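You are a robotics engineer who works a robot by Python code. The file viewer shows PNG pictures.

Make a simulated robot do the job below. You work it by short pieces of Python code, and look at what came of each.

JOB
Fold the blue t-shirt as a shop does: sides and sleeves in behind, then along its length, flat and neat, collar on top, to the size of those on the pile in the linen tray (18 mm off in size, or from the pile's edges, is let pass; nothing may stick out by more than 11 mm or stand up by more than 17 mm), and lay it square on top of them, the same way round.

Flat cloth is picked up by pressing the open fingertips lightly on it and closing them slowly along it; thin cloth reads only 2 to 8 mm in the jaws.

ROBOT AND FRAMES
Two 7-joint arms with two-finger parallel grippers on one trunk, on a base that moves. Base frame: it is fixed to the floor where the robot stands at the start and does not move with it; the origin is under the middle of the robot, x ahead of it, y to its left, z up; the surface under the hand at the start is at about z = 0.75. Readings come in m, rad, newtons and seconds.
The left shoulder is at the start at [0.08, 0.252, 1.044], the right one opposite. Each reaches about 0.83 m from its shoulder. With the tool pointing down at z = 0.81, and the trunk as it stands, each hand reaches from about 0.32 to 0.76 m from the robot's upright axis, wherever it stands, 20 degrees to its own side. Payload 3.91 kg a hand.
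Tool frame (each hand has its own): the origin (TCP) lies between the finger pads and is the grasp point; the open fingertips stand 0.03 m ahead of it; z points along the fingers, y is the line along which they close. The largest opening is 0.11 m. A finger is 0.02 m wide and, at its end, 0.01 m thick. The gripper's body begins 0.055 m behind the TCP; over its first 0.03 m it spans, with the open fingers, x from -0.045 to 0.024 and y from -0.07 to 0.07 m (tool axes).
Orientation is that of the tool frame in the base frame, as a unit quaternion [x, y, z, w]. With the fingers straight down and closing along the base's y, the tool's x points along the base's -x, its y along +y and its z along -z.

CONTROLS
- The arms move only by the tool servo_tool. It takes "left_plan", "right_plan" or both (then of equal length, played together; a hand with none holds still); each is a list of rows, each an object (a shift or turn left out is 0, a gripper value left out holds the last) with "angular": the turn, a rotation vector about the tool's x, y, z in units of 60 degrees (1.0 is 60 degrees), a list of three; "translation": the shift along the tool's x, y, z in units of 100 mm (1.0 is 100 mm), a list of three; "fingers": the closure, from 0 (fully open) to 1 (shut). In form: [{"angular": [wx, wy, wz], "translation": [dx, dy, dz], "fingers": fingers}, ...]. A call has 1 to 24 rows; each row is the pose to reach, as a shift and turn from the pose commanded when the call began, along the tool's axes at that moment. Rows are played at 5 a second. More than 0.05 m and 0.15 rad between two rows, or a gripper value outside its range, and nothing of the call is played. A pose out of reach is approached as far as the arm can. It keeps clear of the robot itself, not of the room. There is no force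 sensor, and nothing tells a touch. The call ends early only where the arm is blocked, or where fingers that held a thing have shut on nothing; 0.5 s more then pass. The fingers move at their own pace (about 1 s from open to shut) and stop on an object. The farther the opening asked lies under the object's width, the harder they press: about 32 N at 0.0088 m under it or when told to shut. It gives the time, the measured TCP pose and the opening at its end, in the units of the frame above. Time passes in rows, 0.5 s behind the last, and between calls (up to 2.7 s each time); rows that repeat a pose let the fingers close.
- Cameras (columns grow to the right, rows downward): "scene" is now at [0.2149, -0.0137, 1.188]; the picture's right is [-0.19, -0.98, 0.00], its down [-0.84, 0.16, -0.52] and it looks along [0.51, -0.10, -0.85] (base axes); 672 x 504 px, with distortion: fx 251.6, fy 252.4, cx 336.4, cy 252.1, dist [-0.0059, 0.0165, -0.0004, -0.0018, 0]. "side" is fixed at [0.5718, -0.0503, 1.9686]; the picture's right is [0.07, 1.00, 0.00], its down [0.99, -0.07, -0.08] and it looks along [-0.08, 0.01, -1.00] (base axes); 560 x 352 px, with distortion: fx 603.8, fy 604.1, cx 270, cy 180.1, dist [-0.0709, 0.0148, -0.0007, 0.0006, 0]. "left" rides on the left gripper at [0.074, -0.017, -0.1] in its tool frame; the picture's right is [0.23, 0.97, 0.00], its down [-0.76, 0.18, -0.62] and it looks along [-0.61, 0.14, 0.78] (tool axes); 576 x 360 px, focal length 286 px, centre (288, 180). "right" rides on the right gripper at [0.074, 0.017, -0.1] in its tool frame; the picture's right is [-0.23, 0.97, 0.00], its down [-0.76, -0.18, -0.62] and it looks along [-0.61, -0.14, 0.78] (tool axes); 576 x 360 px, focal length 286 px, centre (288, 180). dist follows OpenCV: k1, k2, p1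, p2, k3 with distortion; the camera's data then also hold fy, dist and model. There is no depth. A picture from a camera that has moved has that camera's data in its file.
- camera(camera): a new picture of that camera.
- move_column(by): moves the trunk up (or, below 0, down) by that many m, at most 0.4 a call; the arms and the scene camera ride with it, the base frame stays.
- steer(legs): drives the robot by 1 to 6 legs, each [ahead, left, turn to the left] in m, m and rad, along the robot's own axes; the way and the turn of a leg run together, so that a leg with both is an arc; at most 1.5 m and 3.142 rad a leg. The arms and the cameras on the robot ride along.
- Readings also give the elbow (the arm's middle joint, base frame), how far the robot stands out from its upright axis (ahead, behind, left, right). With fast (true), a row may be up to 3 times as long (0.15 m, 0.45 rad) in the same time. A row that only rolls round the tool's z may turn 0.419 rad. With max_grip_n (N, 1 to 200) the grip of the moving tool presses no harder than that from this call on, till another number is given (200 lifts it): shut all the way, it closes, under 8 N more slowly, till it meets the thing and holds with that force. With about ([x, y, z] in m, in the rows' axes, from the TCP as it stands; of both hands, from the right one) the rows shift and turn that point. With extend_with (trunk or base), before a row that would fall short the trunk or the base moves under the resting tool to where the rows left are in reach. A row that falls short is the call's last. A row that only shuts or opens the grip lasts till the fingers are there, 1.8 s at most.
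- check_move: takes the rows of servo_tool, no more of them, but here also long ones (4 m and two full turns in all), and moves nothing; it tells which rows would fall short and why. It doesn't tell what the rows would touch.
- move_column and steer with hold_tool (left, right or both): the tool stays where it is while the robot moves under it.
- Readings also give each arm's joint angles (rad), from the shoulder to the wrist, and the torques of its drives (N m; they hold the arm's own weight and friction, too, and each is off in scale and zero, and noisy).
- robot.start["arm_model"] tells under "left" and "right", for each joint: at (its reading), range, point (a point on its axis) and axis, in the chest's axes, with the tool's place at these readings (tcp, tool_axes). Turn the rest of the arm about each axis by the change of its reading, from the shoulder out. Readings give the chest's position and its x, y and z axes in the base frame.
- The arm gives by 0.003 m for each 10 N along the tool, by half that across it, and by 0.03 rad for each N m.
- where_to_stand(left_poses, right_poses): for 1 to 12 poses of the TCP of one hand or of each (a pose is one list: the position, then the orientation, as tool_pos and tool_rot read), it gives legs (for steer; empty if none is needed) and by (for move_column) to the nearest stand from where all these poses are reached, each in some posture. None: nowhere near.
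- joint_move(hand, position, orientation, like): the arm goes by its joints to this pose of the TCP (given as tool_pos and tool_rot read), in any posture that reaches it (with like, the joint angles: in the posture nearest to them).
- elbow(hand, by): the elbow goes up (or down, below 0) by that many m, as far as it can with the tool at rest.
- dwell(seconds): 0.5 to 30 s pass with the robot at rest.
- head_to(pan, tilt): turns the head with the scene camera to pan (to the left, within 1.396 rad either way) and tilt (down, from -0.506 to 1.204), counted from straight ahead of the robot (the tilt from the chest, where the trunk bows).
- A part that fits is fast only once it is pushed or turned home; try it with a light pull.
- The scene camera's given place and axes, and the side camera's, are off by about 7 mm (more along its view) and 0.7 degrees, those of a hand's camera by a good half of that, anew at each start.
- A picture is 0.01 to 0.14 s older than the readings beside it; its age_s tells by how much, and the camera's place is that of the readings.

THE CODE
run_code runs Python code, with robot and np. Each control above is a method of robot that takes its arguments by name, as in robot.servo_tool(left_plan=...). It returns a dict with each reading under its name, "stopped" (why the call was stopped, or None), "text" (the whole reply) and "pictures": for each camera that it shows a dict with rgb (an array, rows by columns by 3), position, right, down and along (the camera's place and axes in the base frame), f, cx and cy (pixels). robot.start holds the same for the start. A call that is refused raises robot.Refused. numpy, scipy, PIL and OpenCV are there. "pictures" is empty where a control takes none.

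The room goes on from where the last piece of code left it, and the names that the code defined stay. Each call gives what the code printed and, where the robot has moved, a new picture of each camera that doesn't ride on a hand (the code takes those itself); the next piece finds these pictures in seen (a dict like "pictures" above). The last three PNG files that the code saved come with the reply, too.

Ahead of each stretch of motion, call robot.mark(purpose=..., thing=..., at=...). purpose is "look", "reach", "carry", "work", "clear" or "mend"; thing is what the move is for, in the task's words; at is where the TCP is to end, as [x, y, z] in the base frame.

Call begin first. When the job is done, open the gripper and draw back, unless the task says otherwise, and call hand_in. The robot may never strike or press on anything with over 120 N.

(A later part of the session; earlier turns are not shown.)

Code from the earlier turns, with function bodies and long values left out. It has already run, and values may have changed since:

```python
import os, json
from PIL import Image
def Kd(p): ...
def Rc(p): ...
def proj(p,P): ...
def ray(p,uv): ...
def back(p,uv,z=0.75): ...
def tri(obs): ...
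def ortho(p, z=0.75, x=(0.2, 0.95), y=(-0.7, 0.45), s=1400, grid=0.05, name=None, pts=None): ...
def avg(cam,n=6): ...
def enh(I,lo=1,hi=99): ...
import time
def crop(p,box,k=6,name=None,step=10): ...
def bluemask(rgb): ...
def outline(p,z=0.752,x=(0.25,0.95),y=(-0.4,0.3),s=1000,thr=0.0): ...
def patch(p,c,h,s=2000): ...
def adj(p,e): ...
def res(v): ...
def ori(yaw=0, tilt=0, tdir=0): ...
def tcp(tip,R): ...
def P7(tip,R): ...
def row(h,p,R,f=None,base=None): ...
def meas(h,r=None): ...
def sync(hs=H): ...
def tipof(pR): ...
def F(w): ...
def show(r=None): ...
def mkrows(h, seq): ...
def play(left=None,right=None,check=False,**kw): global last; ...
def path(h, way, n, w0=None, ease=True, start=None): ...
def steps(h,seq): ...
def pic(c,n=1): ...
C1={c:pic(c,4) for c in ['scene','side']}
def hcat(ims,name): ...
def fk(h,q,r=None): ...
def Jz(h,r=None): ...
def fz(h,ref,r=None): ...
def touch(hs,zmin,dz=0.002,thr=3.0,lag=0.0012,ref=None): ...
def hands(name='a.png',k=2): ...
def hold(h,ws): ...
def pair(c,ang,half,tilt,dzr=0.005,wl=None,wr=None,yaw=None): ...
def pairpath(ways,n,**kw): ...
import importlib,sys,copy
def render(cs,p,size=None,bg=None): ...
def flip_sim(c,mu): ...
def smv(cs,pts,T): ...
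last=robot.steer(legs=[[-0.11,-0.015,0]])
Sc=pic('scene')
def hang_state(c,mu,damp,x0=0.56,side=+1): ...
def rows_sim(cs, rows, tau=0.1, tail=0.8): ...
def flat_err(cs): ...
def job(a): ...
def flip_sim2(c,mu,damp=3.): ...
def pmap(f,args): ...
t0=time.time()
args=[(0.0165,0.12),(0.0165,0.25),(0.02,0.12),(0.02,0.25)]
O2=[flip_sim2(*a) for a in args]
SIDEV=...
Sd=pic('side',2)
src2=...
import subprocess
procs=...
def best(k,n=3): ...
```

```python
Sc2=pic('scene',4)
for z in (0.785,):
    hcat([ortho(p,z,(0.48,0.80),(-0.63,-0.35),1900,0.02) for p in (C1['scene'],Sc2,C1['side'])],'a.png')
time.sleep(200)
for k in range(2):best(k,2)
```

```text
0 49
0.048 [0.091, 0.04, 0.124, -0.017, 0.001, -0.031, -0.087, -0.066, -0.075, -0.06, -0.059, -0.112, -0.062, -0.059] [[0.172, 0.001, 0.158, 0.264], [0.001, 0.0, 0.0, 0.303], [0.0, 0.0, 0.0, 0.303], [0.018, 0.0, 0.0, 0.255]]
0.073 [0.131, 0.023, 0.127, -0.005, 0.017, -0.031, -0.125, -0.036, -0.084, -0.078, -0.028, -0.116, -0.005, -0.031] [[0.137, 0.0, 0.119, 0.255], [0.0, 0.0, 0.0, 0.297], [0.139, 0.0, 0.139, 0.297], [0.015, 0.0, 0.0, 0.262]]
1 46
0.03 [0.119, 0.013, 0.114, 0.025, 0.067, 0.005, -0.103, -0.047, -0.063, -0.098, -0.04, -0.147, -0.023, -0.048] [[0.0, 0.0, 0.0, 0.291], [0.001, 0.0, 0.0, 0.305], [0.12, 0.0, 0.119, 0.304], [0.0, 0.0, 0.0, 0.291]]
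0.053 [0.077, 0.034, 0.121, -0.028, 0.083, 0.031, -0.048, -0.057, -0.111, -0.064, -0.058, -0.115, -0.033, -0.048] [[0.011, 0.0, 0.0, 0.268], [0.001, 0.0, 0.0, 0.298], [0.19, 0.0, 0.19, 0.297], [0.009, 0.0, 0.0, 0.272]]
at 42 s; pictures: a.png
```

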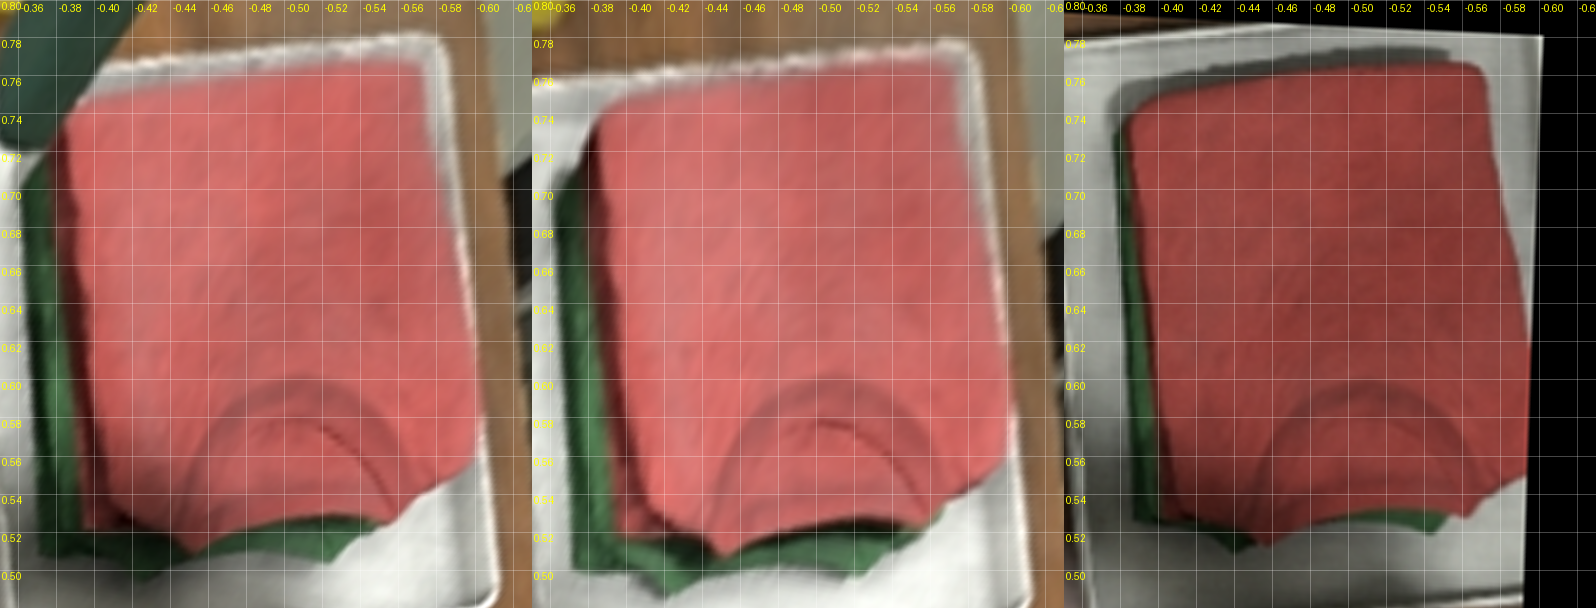

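```python
time.sleep(280)
for k in range(2):best(k,3)
```

```text
0 94
0.0 [0.089, 0.015, 0.13, -0.001, 0.018, 0.008, -0.089, -0.039, -0.077, -0.101, -0.01, -0.131, -0.067, -0.067] [[0.0, 0.0, 0.0, 0.301], [0.0, 0.0, 0.0, 0.295], [0.0, 0.0, 0.0, 0.294], [0.0, 0.0, 0.0, 0.305]]
0.0 [0.115, 0.037, 0.156, 0.019, 0.002, -0.034, -0.06, -0.054, -0.078, -0.056, -0.0, -0.121, -0.059, -0.074] [[0.0, 0.0, 0.0, 0.305], [0.0, 0.0, 0.0, 0.297], [0.0, 0.0, 0.0, 0.296], [0.0, 0.0, 0.0, 0.294]]
0.03 [0.108, 0.02, 0.117, 0.017, 0.033, -0.03, -0.11, -0.032, -0.085, -0.116, -0.02, -0.122, -0.03, -0.048] [[0.12, 0.0, 0.119, 0.292], [0.001, 0.0, 0.0, 0.298], [0.0, 0.0, 0.0, 0.298], [0.0, 0.0, 0.0, 0.293]]
1 86
0.03 [0.119, 0.013, 0.114, 0.025, 0.067, 0.005, -0.103, -0.047, -0.063, -0.098, -0.04, -0.147, -0.023, -0.048] [[0.0, 0.0, 0.0, 0.291], [0.001, 0.0, 0.0, 0.305], [0.12, 0.0, 0.119, 0.304], [0.0, 0.0, 0.0, 0.291]]
0.034 [0.075, -0.021, 0.127, 0.002, 0.086, 0.013, -0.1, -0.044, -0.12, -0.066, -0.015, -0.113, -0.038, -0.073] [[0.009, 0.0, 0.0, 0.273], [0.001, 0.0, 0.0, 0.297], [0.118, 0.0, 0.117, 0.298], [0.01, 0.0, 0.0, 0.273]]
0.041 [0.088, 0.001, 0.121, -0.003, 0.073, 0.025, -0.09, -0.046, -0.097, -0.074, -0.032, -0.128, -0.017, -0.067] [[0.003, 0.0, 0.0, 0.284], [0.0, 0.0, 0.0, 0.294], [0.159, 0.0, 0.158, 0.294], [0.0, 0.0, 0.0, 0.293]]
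at 42 s; pictures: none, as the robot has not moved
```

```python
robot.mark(purpose='mend',thing='blue t-shirt, freeing the tucked collar and sleeves',at=[0.53,0.055,1.27])
sl,sr=pairpath([pair([0.61,-0.097,1.235],5,0.145,58),pair([0.565,-0.097,1.255],5,0.145,55)],7)
print(steps('left',sl),steps('right',sr)); c=play(sl,sr,check=True)
if 'every row' in c['text']:
    r=play(sl,sr); show(); Sa=pic('scene'); crop(Sa,(80,0,480,300),4,'a.png',20)
```

```text
(np.float64(0.021), 0.021) (np.float64(0.021), 0.021)
every row is in reach
t 43.7 stopped None base [-0.0439, -0.0725, 0.004]
left tip [0.552  0.0477 1.2543] err mm [-0.3  0.3 -0.6] rot [-0.003  0.003  0.001] w 0.0032 elb [0.2929, 0.288, 1.2279] q [2.76, 0.43, -1.31, 1.56, 1.21, -1.74, 1.12] tq [20.1, -0.19, 3.0, -5.26, -1.0, 0.04, -0.09]
right tip [ 0.5779 -0.2414  1.2596] err mm [ 0.2  0.1 -0.4] rot [-0.001  0.    -0.002] w 0.0029 elb [0.2821, -0.481, 1.209] q [2.72, 0.56, -1.28, 1.53, -1.86, 1.57, -2.28] tq [17.04, -2.22, 5.57, -4.31, -0.59, -0.54, 0.11]
at 46 s; pictures: scene, side, a.png
```

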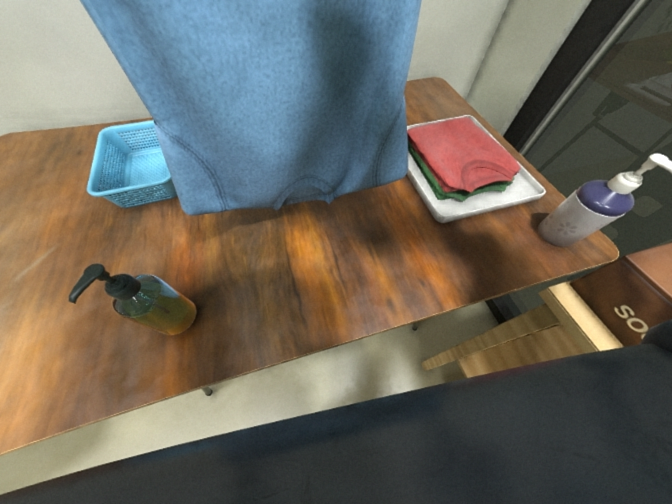

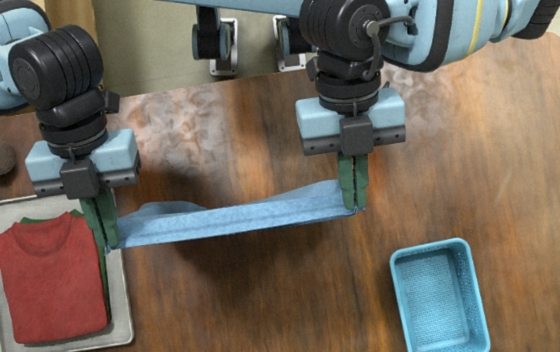

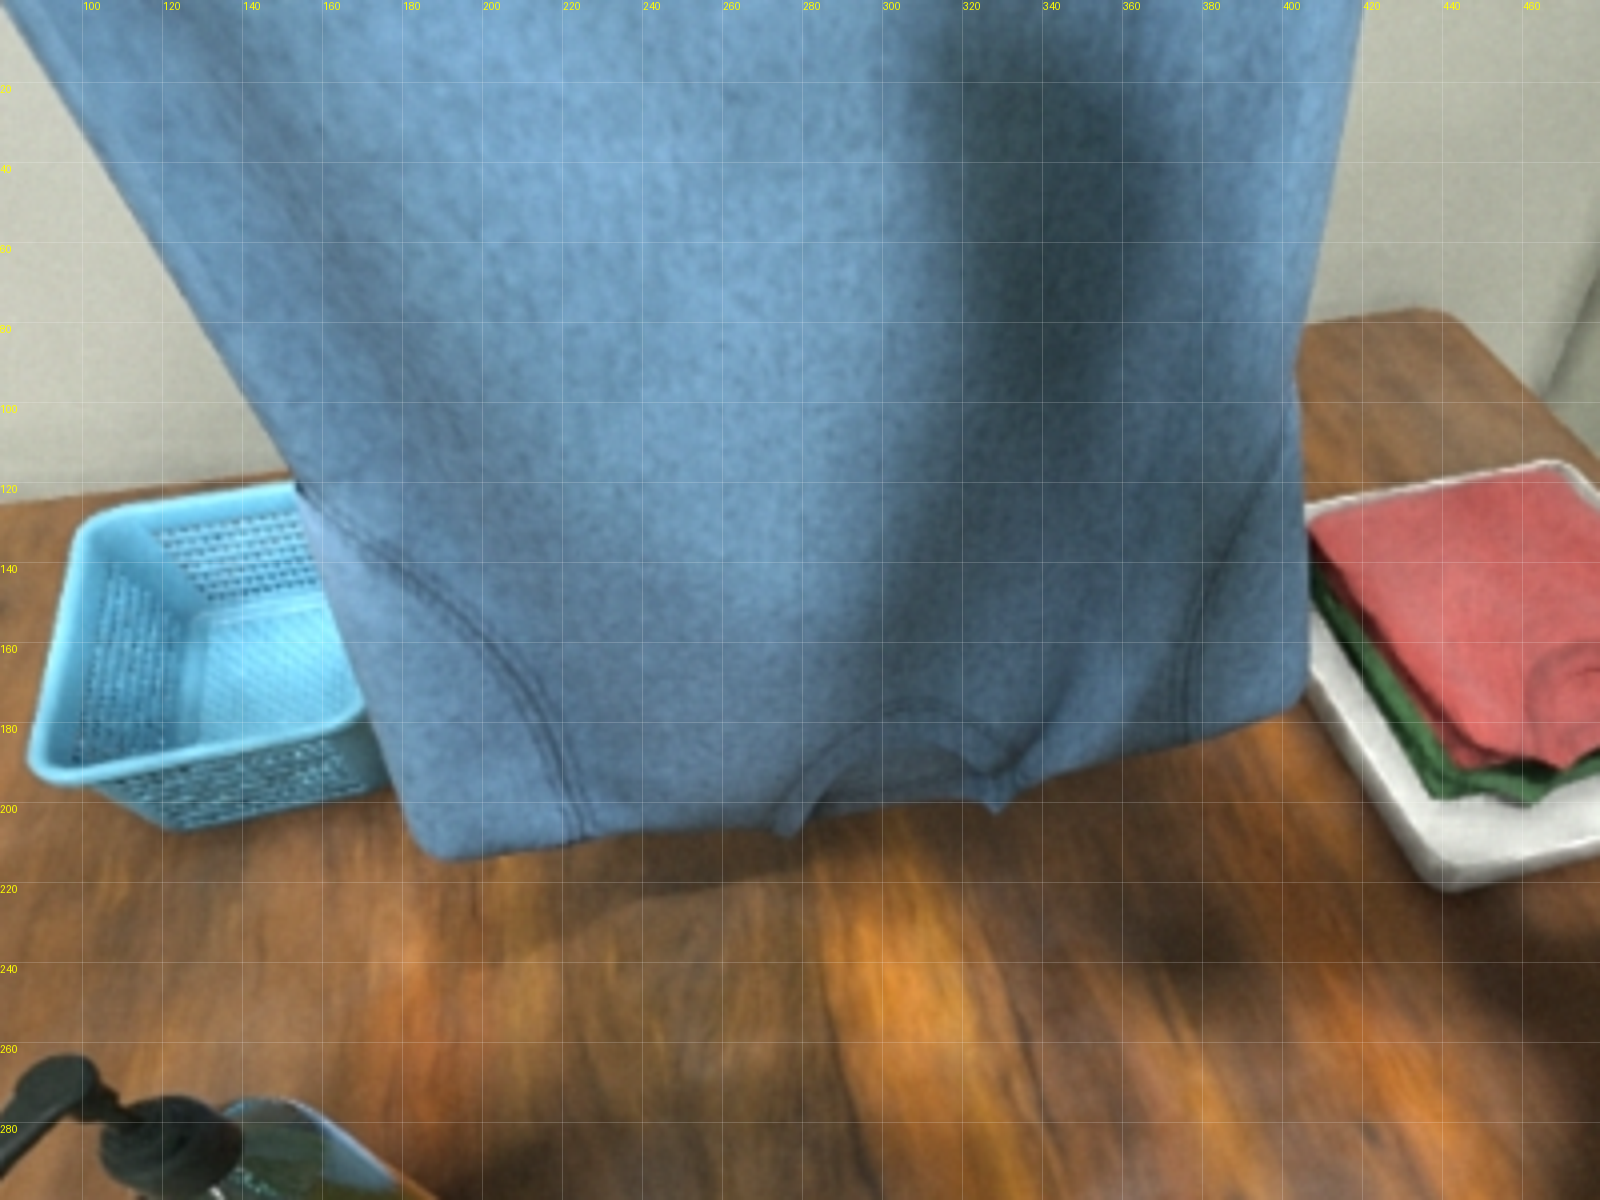

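```python
Sb=pic('scene'); print(np.abs(Sa['rgb'].astype(float)-Sb['rgb']).mean())
for uv in [(277,208),(329,202),(189,214)]:
    print(uv,[np.round(back(Sb,[uv],z)[0],3).tolist() for z in (0.76,0.775,0.79,0.81)])
for p in procs: p.wait()
LL=best(0,6)[:7]+best(1,4)[:3]
src3='''
from search import *
import pickle
k=int(sys.argv[1]);V=json.load(open('cands.json'))
var=[(0.015,0.3,1.5,0.06),(0.018,0.25,4.,0.1),(0.0165,0.35,1.,0.16),(0.019,0.3,1.5,0.16),(0.015,0.3,3.,0.1),(0.022,0.3,0.4,0.06)][k::2]
out=[]
for c,mu,d,tau in var:
    h=hang_state(c,mu,d);out.append([np.round(score(rows_sim(copy.deepcopy(h),mk(v),tau)),3).tolist() for v in V])
json.dump(out,open('ev%d.json'%k,'w'))
'''
open('ev.py','w').write(src3)
V=[l[1] for l in LL]+[np.mean([l[1] for l in LL[:5]],0).tolist()];json.dump(V,open('cands.json','w'))
procs=[subprocess.Popen([sys.executable,'ev.py',str(k)]) for k in range(2)]
for p in procs:p.wait()
E=np.array(json.load(open('ev0.json'))+json.load(open('ev1.json')))
for i,v in enumerate(V):print(i,np.round(v,3).tolist(),'\n   mid',E[:,i,1],'slv',E[:,i,2],'x',E[:,i,3])
```

```text
2.0852623456790123
(277, 208) [[0.56, -0.033, 0.76], [0.547, -0.035, 0.775], [0.533, -0.037, 0.79], [0.515, -0.04, 0.81]]
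(329, 202) [[0.557, -0.148, 0.76], [0.543, -0.146, 0.775], [0.53, -0.144, 0.79], [0.512, -0.141, 0.81]]
(189, 214) [[0.577, 0.152, 0.76], [0.563, 0.144, 0.775], [0.549, 0.135, 0.79], [0.53, 0.124, 0.81]]
0 140
0.0 [0.089, 0.015, 0.13, -0.001, 0.018, 0.008, -0.089, -0.039, -0.077, -0.101, -0.01, -0.131, -0.067, -0.067] [[0.0, 0.0, 0.0, 0.301], [0.0, 0.0, 0.0, 0.295], [0.0, 0.0, 0.0, 0.294], [0.0, 0.0, 0.0, 0.305]]
0.0 [0.115, 0.037, 0.156, 0.019, 0.002, -0.034, -0.06, -0.054, -0.078, -0.056, -0.0, -0.121, -0.059, -0.074] [[0.0, 0.0, 0.0, 0.305], [0.0, 0.0, 0.0, 0.297], [0.0, 0.0, 0.0, 0.296], [0.0, 0.0, 0.0, 0.294]]
0.016 [0.126, 0.04, 0.14, 0.016, -0.005, -0.035, -0.072, -0.037, -0.08, -0.085, -0.024, -0.118, -0.084, -0.058] [[0.062, 0.0, 0.062, 0.296], [0.001, 0.0, 0.0, 0.305], [0.001, 0.0, 0.0, 0.305], [0.001, 0.0, 0.0, 0.301]]
0.03 [0.108, 0.02, 0.117, 0.017, 0.033, -0.03, -0.11, -0.032, -0.085, -0.116, -0.02, -0.122, -0.03, -0.048] [[0.12, 0.0, 0.119, 0.292], [0.001, 0.0, 0.0, 0.298], [0.0, 0.0, 0.0, 0.298], [0.0, 0.0, 0.0, 0.293]]
0.035 [0.118, 0.022, 0.112, 0.007, 0.035, 0.014, -0.084, -0.053, -0.101, -0.14, -0.02, -0.121, -0.057, -0.061] [[0.136, 0.0, 0.136, 0.306], [0.001, 0.0, 0.0, 0.303], [0.001, 0.0, 0.0, 0.303], [0.001, 0.0, 0.0, 0.303]]
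0.039 [0.118, 0.03, 0.128, 0.009, -0.004, -0.026, -0.09, -0.046, -0.086, -0.13, -0.028, -0.118, -0.094, -0.044] [[0.155, 0.0, 0.154, 0.306], [0.001, 0.0, 0.0, 0.305], [0.001, 0.0, 0.0, 0.305], [0.001, 0.0, 0.0, 0.306]]
1 140
0.001 [0.112, -0.011, 0.106, -0.01, 0.07, 0.035, -0.099, -0.042, -0.059, -0.066, -0.036, -0.141, -0.045, -0.051] [[0.0, 0.0, 0.0, 0.292], [0.001, 0.0, 0.0, 0.302], [0.001, 0.0, 0.0, 0.302], [0.0, 0.0, 0.0, 0.291]]
0.017 [0.137, -0.037, 0.123, 0.028, 0.081, 0.018, -0.07, -0.062, -0.122, -0.067, -0.05, -0.169, 0.006, -0.058] [[0.064, 0.0, 0.063, 0.288], [0.001, 0.0, 0.0, 0.304], [0.001, 0.0, 0.0, 0.304], [0.002, 0.0, 0.0, 0.288]]
0.028 [0.137, 0.018, 0.107, 0.019, 0.096, 0.027, -0.108, -0.065, -0.089, -0.078, -0.029, -0.139, -0.017, -0.062] [[0.001, 0.0, 0.0, 0.304], [0.001, 0.0, 0.0, 0.301], [0.11, 0.001, 0.109, 0.298], [0.001, 0.0, 0.0, 0.3]]
0.03 [0.119, 0.013, 0.114, 0.025, 0.067, 0.005, -0.103, -0.047, -0.063, -0.098, -0.04, -0.147, -0.023, -0.048] [[0.0, 0.0, 0.0, 0.291], [0.001, 0.0, 0.0, 0.305], [0.12, 0.0, 0.119, 0.304], [0.0, 0.0, 0.0, 0.291]]
0 [0.089, 0.015, 0.13, -0.001, 0.018, 0.008, -0.089, -0.039, -0.077, -0.101, -0.01, -0.131, -0.067, -0.067] 
   mid [0.    0.    0.    0.001 0.    0.   ] slv [0.165 0.158 0.064 0.158 0.    0.   ] x [0.29  0.303 0.296 0.296 0.298 0.284]
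1 [0.115, 0.037, 0.156, 0.019, 0.002, -0.034, -0.06, -0.054, -0.078, -0.056, -0.0, -0.121, -0.059, -0.074] 
   mid [0.001 0.001 0.    0.    0.    0.   ] slv [0.172 0.158 0.    0.062 0.    0.   ] x [0.295 0.298 0.297 0.297 0.295 0.259]
2 [0.126, 0.04, 0.14, 0.016, -0.005, -0.035, -0.072, -0.037, -0.08, -0.085, -0.024, -0.118, -0.084, -0.058] 
   mid [0.002 0.    0.    0.    0.    0.   ] slv [0.181 0.169 0.    0.109 0.    0.   ] x [0.295 0.304 0.304 0.303 0.301 0.279]
3 [0.108, 0.02, 0.117, 0.017, 0.033, -0.03, -0.11, -0.032, -0.085, -0.116, -0.02, -0.122, -0.03, -0.048] 
   mid [0.001 0.    0.    0.    0.    0.   ] slv [0.159 0.158 0.19  0.115 0.    0.   ] x [0.294 0.304 0.299 0.299 0.301 0.274]
4 [0.118, 0.022, 0.112, 0.007, 0.035, 0.014, -0.084, -0.053, -0.101, -0.14, -0.02, -0.121, -0.057, -0.061] 
   mid [0.001 0.001 0.    0.    0.    0.   ] slv [0.158 0.158 0.17  0.062 0.158 0.   ] x [0.292 0.299 0.303 0.302 0.298 0.294]
5 [0.118, 0.03, 0.128, 0.009, -0.004, -0.026, -0.09, -0.046, -0.086, -0.13, -0.028, -0.118, -0.094, -0.044] 
   mid [0.001 0.001 0.    0.    0.    0.   ] slv [0.158 0.158 0.17  0.116 0.    0.   ] x [0.298 0.302 0.305 0.302 0.301 0.288]
6 [0.102, 0.023, 0.13, 0.004, 0.015, -0.023, -0.096, -0.044, -0.077, -0.097, -0.036, -0.12, -0.064, -0.052] 
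   mid [0. 0. 0. 0. 0. 0.] slv [0.    0.158 0.181 0.116 0.158 0.   ] x [0.294 0.303 0.301 0.301 0.299 0.284]
7 [0.112, -0.011, 0.106, -0.01, 0.07, 0.035, -0.099, -0.042, -0.059, -0.066, -0.036, -0.141, -0.045, -0.051] 
   mid [0. 0. 0. 0. 0. 0.] slv [0.19  0.158 0.075 0.116 0.    0.   ] x [0.294 0.297 0.301 0.299 0.297 0.295]
8 [0.137, -0.037, 0.123, 0.028, 0.081, 0.018, -0.07, -0.062, -0.122, -0.067, -0.05, -0.169, 0.006, -0.058] 
   mid [0.   0.   0.   0.09 0.   0.  ] slv [0.152 0.    0.064 0.009 0.    0.   ] x [0.291 0.301 0.303 0.3   0.306 0.305]
9 [0.137, 0.018, 0.107, 0.019, 0.096, 0.027, -0.108, -0.065, -0.089, -0.078, -0.029, -0.139, -0.017, -0.062] 
   mid [0.    0.001 0.    0.    0.    0.   ] slv [0.19  0.158 0.19  0.    0.    0.   ] x [0.299 0.297 0.302 0.302 0.297 0.269]
10 [0.111, 0.027, 0.131, 0.012, 0.017, -0.015, -0.083, -0.043, -0.084, -0.1, -0.015, -0.122, -0.059, -0.062] 
   mid [0.001 0.    0.    0.    0.    0.   ] slv [0.158 0.19  0.    0.    0.    0.   ] x [0.291 0.301 0.303 0.302 0.298 0.277]
at 49 s; pictures: none, as the robot has not moved
```

```python
V=[[0.10,0.015,0.105,0.005,0.005,-0.012,-0.075,-0.035,-0.075,-0.09,-0.02,-0.12,-0.05,-0.06],
   [0.085,0.01,0.115,0.0,0.01,0.0,-0.06,-0.04,-0.075,-0.085,-0.02,-0.12,-0.05,-0.06],
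   [0.10,0.015,0.105,0.005,0.005,-0.012,-0.05,-0.05,-0.07,-0.07,-0.02,-0.11,-0.06,-0.07],
   [0.07,0.01,0.10,0.0,0.04,0.0,-0.08,-0.035,-0.07,-0.075,-0.03,-0.125,-0.04,-0.06]]
json.dump(V,open('cands.json','w'))
procs=[subprocess.Popen([sys.executable,'ev.py',str(k)]) for k in range(2)]
for p in procs:p.wait()
E=np.array(json.load(open('ev0.json'))+json.load(open('ev1.json')))
for i,v in enumerate(V):print(i,'mid',E[:,i,1],'slv',E[:,i,2],'x',E[:,i,3])
def fling_rows(v,tilts,n_end=4):
    Rr=list(np.cumsum(np.array(v).reshape(-1,2),0));e=np.array([-0.13,-0.37])
    Rr+=[Rr[-1]+(e-Rr[-1])*(i+1)/n_end for i in range(n_end)]
    a=np.radians(5);W=[pair([0.565+dx*np.cos(a),-0.097+dx*np.sin(a),1.255+dz],5,0.145,t) for (dx,dz),t in zip(Rr,tilts)]
    return [w[0] for w in W],[w[1] for w in W]
sl,sr=fling_rows(V[0],[66,78,78,72,60,48,42,38,35,33,32])
print(steps('left',sl),steps('right',sr)); c=play(sl,sr,check=True)
```

```text
0 mid [0. 0. 0. 0. 0. 0.] slv [0.19  0.158 0.    0.    0.    0.   ] x [0.303 0.306 0.297 0.297 0.309 0.256]
1 mid [0. 0. 0. 0. 0. 0.] slv [0.19  0.158 0.064 0.116 0.158 0.   ] x [0.294 0.305 0.299 0.301 0.301 0.285]
2 mid [0.    0.    0.001 0.09  0.    0.   ] slv [0.164 0.158 0.103 0.122 0.158 0.   ] x [0.296 0.305 0.302 0.299 0.3   0.279]
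3 mid [0. 0. 0. 0. 0. 0.] slv [0.193 0.176 0.17  0.115 0.    0.   ] x [0.305 0.295 0.301 0.298 0.306 0.268]
(np.float64(0.116), 0.209) (np.float64(0.116), 0.209)
every row is in reach
at 52 s; pictures: scene, side
```

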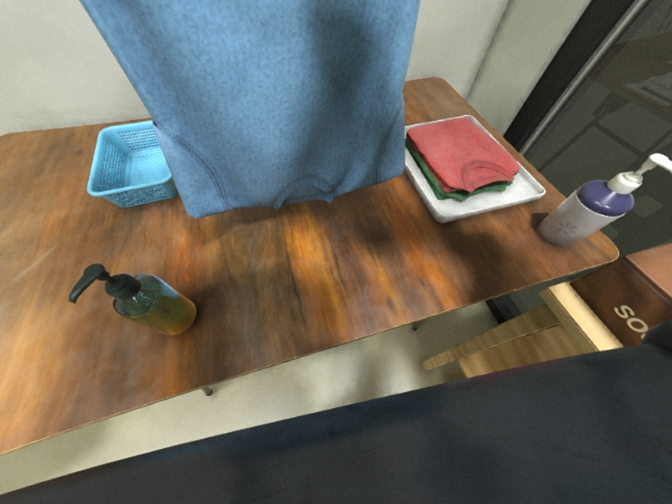

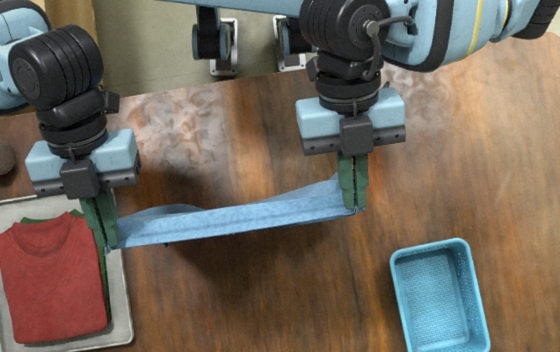

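```python
robot.mark(purpose='work',thing='blue t-shirt, laying it face down',at=[0.41,0.036,0.91])
r=play(sl,sr,fast=True); show(); print(r['text'][:300])
Sa=pic('scene'); crop(Sa,(80,60,480,360),4,'a.png',20)
```

```text
t 55.6 stopped None base [-0.0439, -0.0725, 0.004]
left tip [0.4227 0.0363 0.885 ] err mm [-0.1  0.3  0.1] rot [-0.004  0.003 -0.001] w 0.0032 elb [0.3309, 0.3351, 1.067] q [2.23, 0.58, -1.54, 2.33, 1.12, -1.71, 1.79] tq [19.01, -0.66, 3.94, -2.18, -0.5, -0.37, -0.14]
right tip [ 0.4487 -0.2529  0.8897] err mm [ 0.5 -0.  -0.3] rot [ 0.002 -0.001 -0.006] w 0.0029 elb [0.27, -0.5648, 1.0611] q [2.22, 0.88, -1.52, 2.35, -2.02, 1.5, -1.75] tq [14.76, -0.95, 6.41, -2.31, -0.42, -0.04, 0.12]
time_s: 55.6
left_tool_pos: [0.4069, 0.035, 0.9105]
left_tool_rot: [-0.042, 0.961, 0.01, 0.274]
left_grip_width: 0.0032
left_joint angles: [2.229, 0.581, -1.545, 2.325, 1.124, -1.71, 1.792]
left_joint torques: [19.01, -0.66, 3.94, -2.18, -0.5, -0.37, -0.14]
left_elbow: [0.3309, 0.3351, 1.067]
right_
at 56 s; pictures: scene, side, a.png
```

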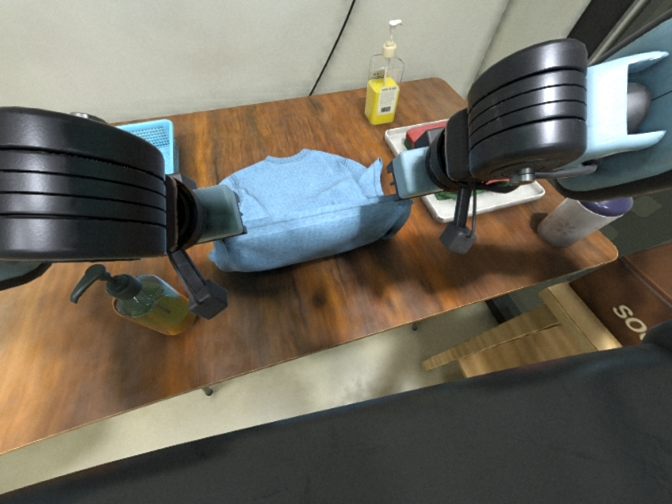

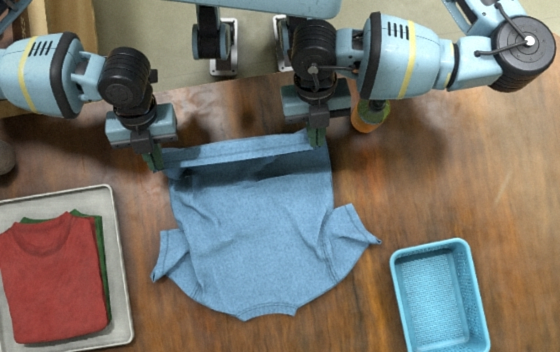

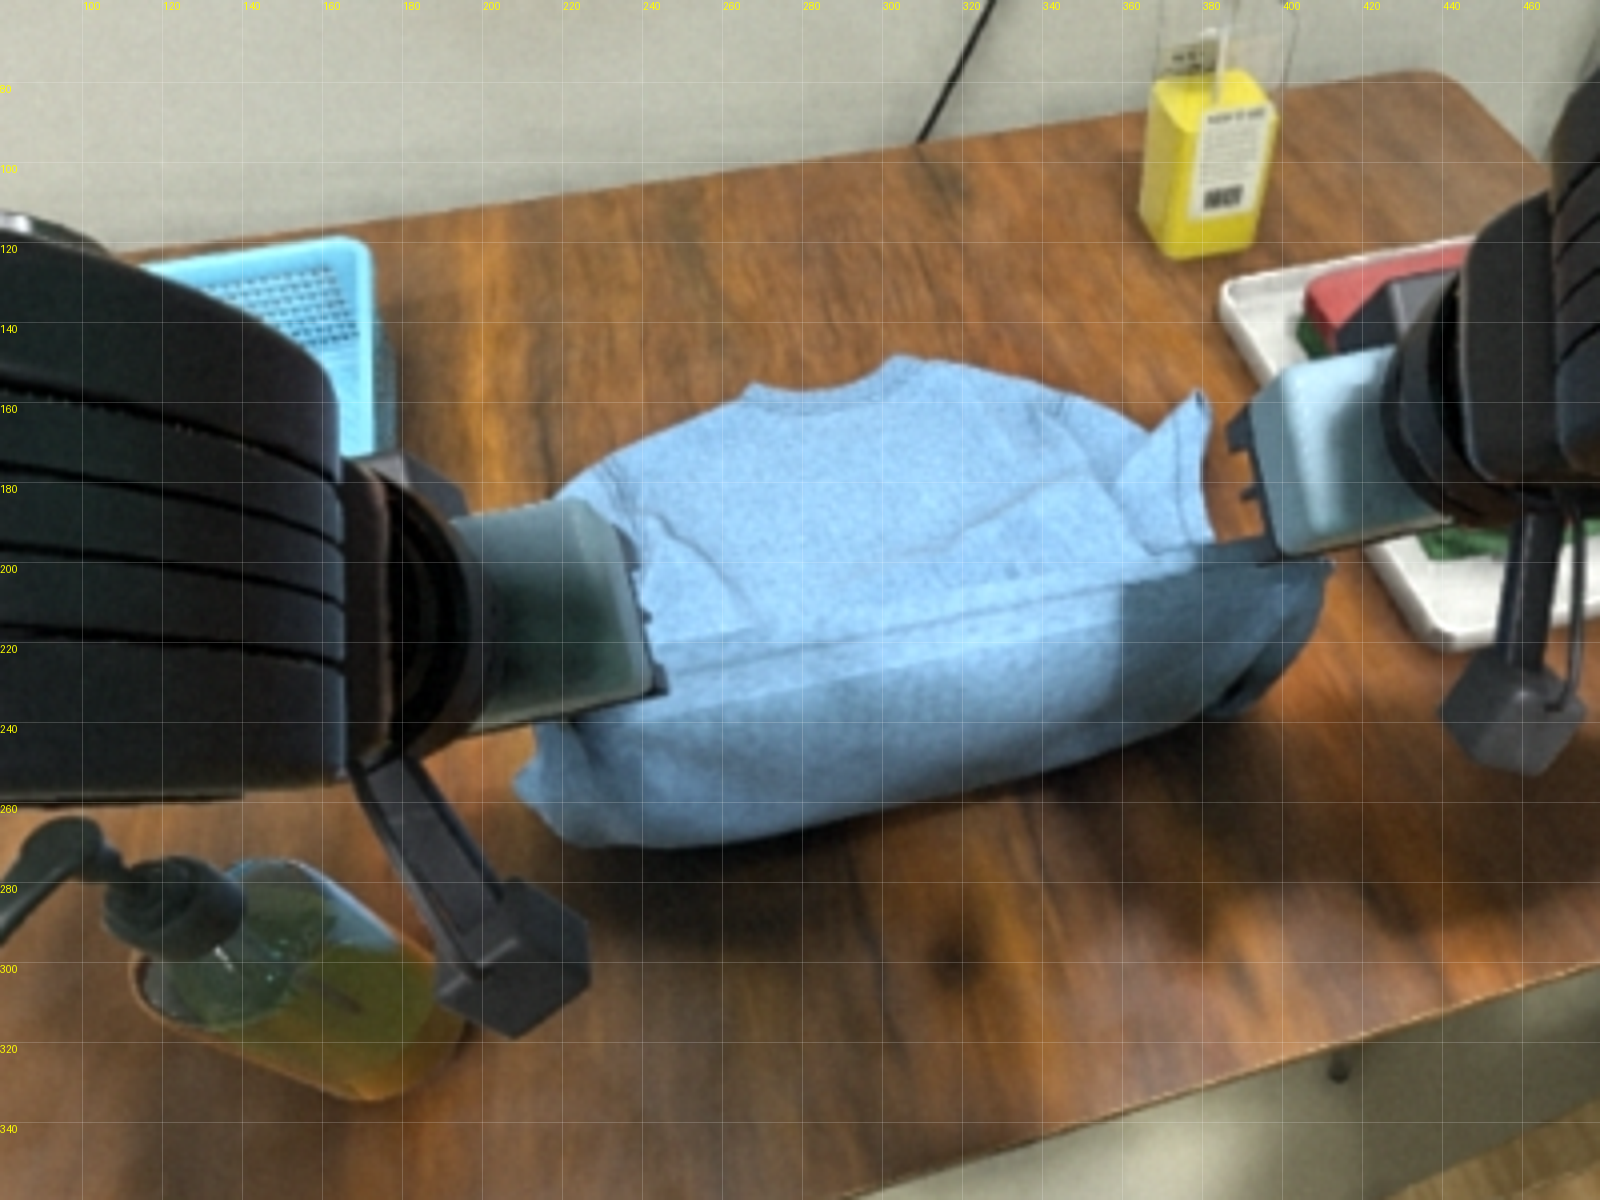

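```python
Sc,Sd=pic('scene',3),pic('side',3)
ortho(Sd,0.754,(0.22,0.82),(-0.42,0.26),2200,0.05,'a.png');ortho(Sc,0.754,(0.42,0.82),(-0.42,0.26),2200,0.05,'b.png');Hl,Hr=hands('c.png')
```

```text
at 56 s; pictures: a.png, b.png, c.png
```

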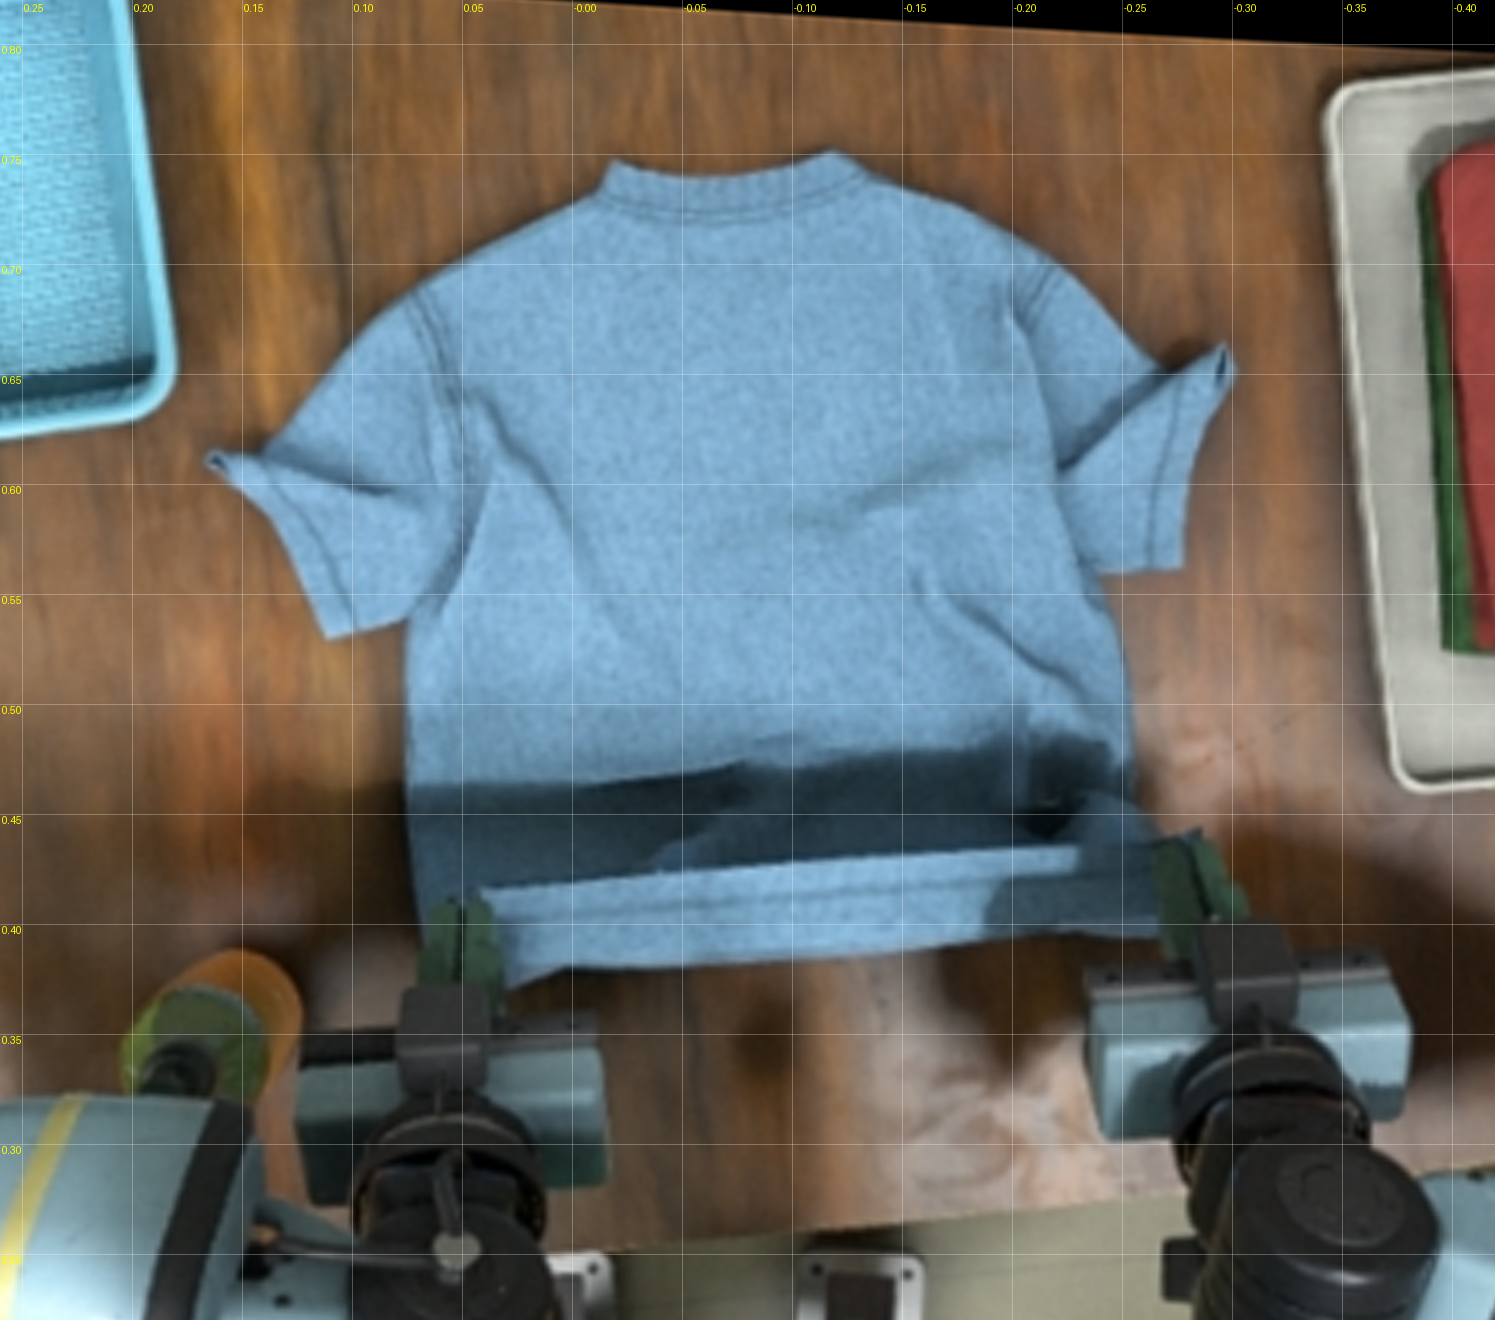

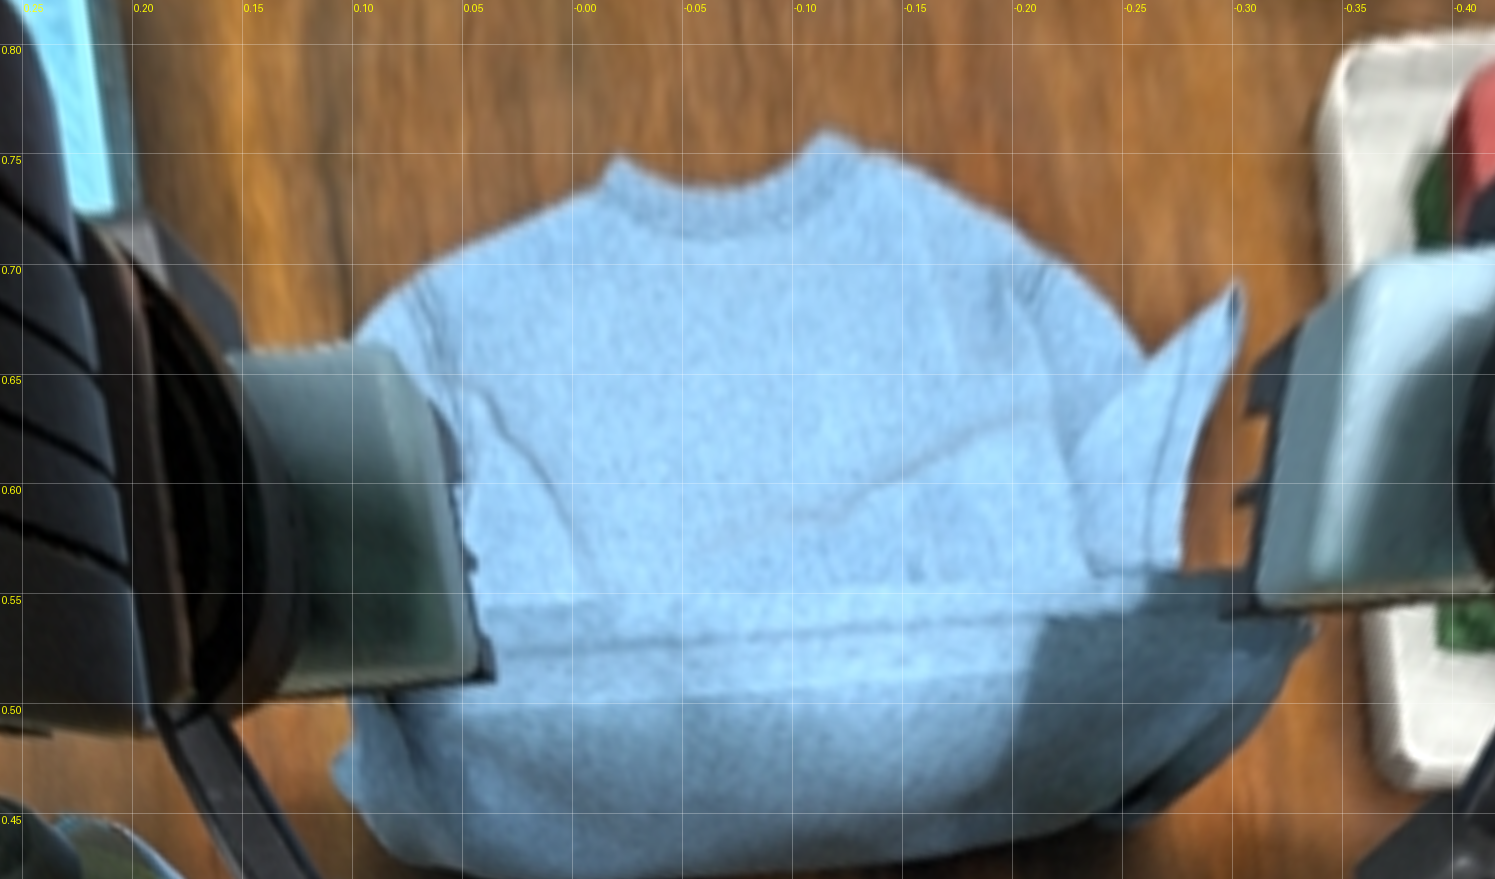

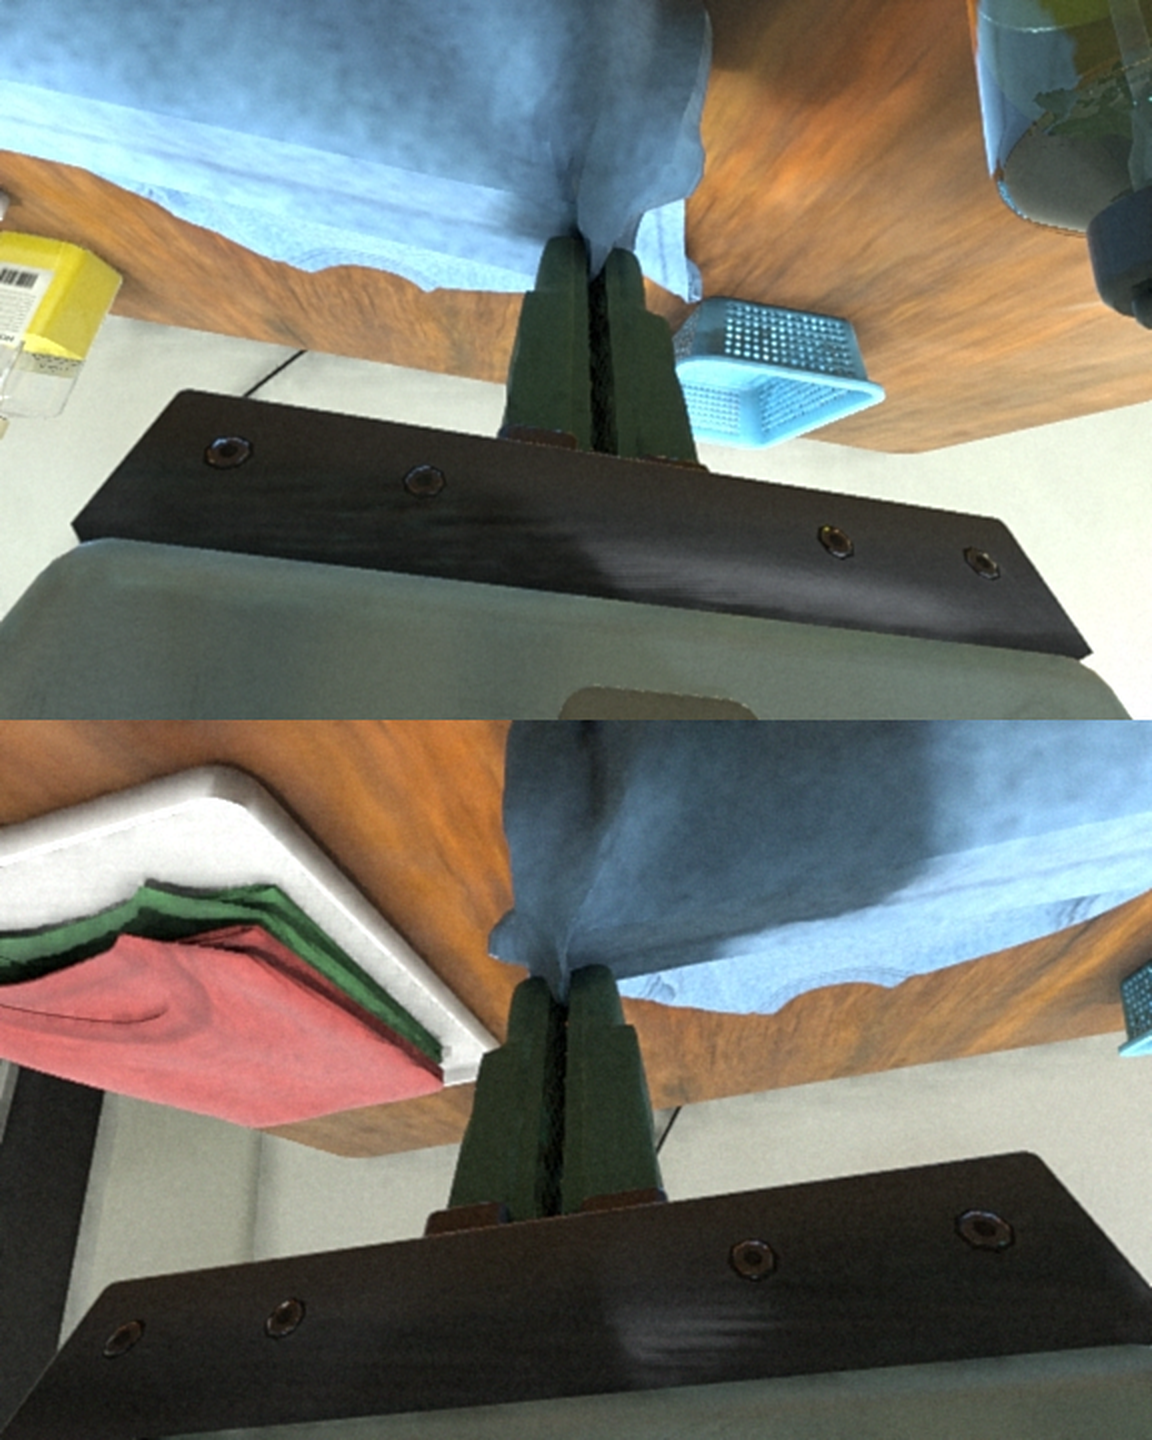

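```python
def segd(p,a,b):
    t=np.clip((p-a)@(b-a)/((b-a)@(b-a)),0,1);return np.linalg.norm(a+t*(b-a)-p)
def soap(h='left'):
    T,TA,pts,axs=fk(h,last[h+'_joint angles'])
    return [round(min(segd(np.array(p),pts[3],pts[5]),segd(np.array(p),pts[5],T-TA[:,2]*0.06)),3) for p in [(0.357,0.155,0.925),(0.325,0.167,0.925),(0.357,0.155,0.86)]]
print('now',soap())
for tl in (32,22,12):
    a,b=pairpath([pair([0.35,-0.113,0.86],5,0.145,30),pair([0.262,-0.12,0.768],5,0.145,tl)],10);print(tl);play(a,b,check=True)
for n,a,b in [('basket rim near-right',(180,176),(393,260))]: pass
crop(C1['scene'],(70,135,200,255),8,'a.png');crop(C1['side'],(380,230,500,352),8,'b.png')
```

```text
now [np.float64(0.129), np.float64(0.145), np.float64(0.16)]
32
left hand would fall short: row 4, 5, 6, 7, 8, 9, 10 (row 4: joint 4 at its end (1 is at the shoulder); short by 0.009 m and 0.0 rad; the last pose is in reach with the trunk moved by 0.1 m; with extend_with the robot looks for a place from which the rows are in reach)
right hand would fall short: row 4, 5, 6, 7, 8, 9, 10 (row 4: joint 4 at its end (1 is at the shoulder); short by 0.027 m and 0.0 rad; the last pose is in reach with the trunk moved by 0.15 m; with extend_with the robot looks for a place from which the rows are in reach)
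22
left hand would fall short: row 4, 5, 6, 7, 8, 9, 10 (row 4: joint 4 at its end (1 is at the shoulder); short by 0.009 m and 0.0 rad; the last pose is in reach with the trunk moved by 0.1 m; with extend_with the robot looks for a place from which the rows are in reach)
right hand would fall short: row 4, 5, 6, 7, 8, 9, 10 (row 4: joint 4 at its end (1 is at the shoulder); short by 0.027 m and 0.0 rad; the last pose is in reach with the trunk moved by 0.15 m; with extend_with the robot looks for a place from which the rows are in reach)
12
left hand would fall short: row 4, 5, 6, 7, 8, 9, 10 (row 4: joint 4 at its end (1 is at the shoulder); short by 0.009 m and 0.0 rad; the last pose is in reach with the trunk moved by 0.05 m; with extend_with the robot looks for a place from which the rows are in reach)
right hand would fall short: row 4, 5, 6, 7, 8, 9, 10 (row 4: joint 4 at its end (1 is at the shoulder); short by 0.027 m and 0.0 rad; the last pose is in reach with the trunk moved by 0.1 m; with extend_with the robot looks for a place from which the rows are in reach)
at 56 s; pictures: scene, side, a.png, b.png
```

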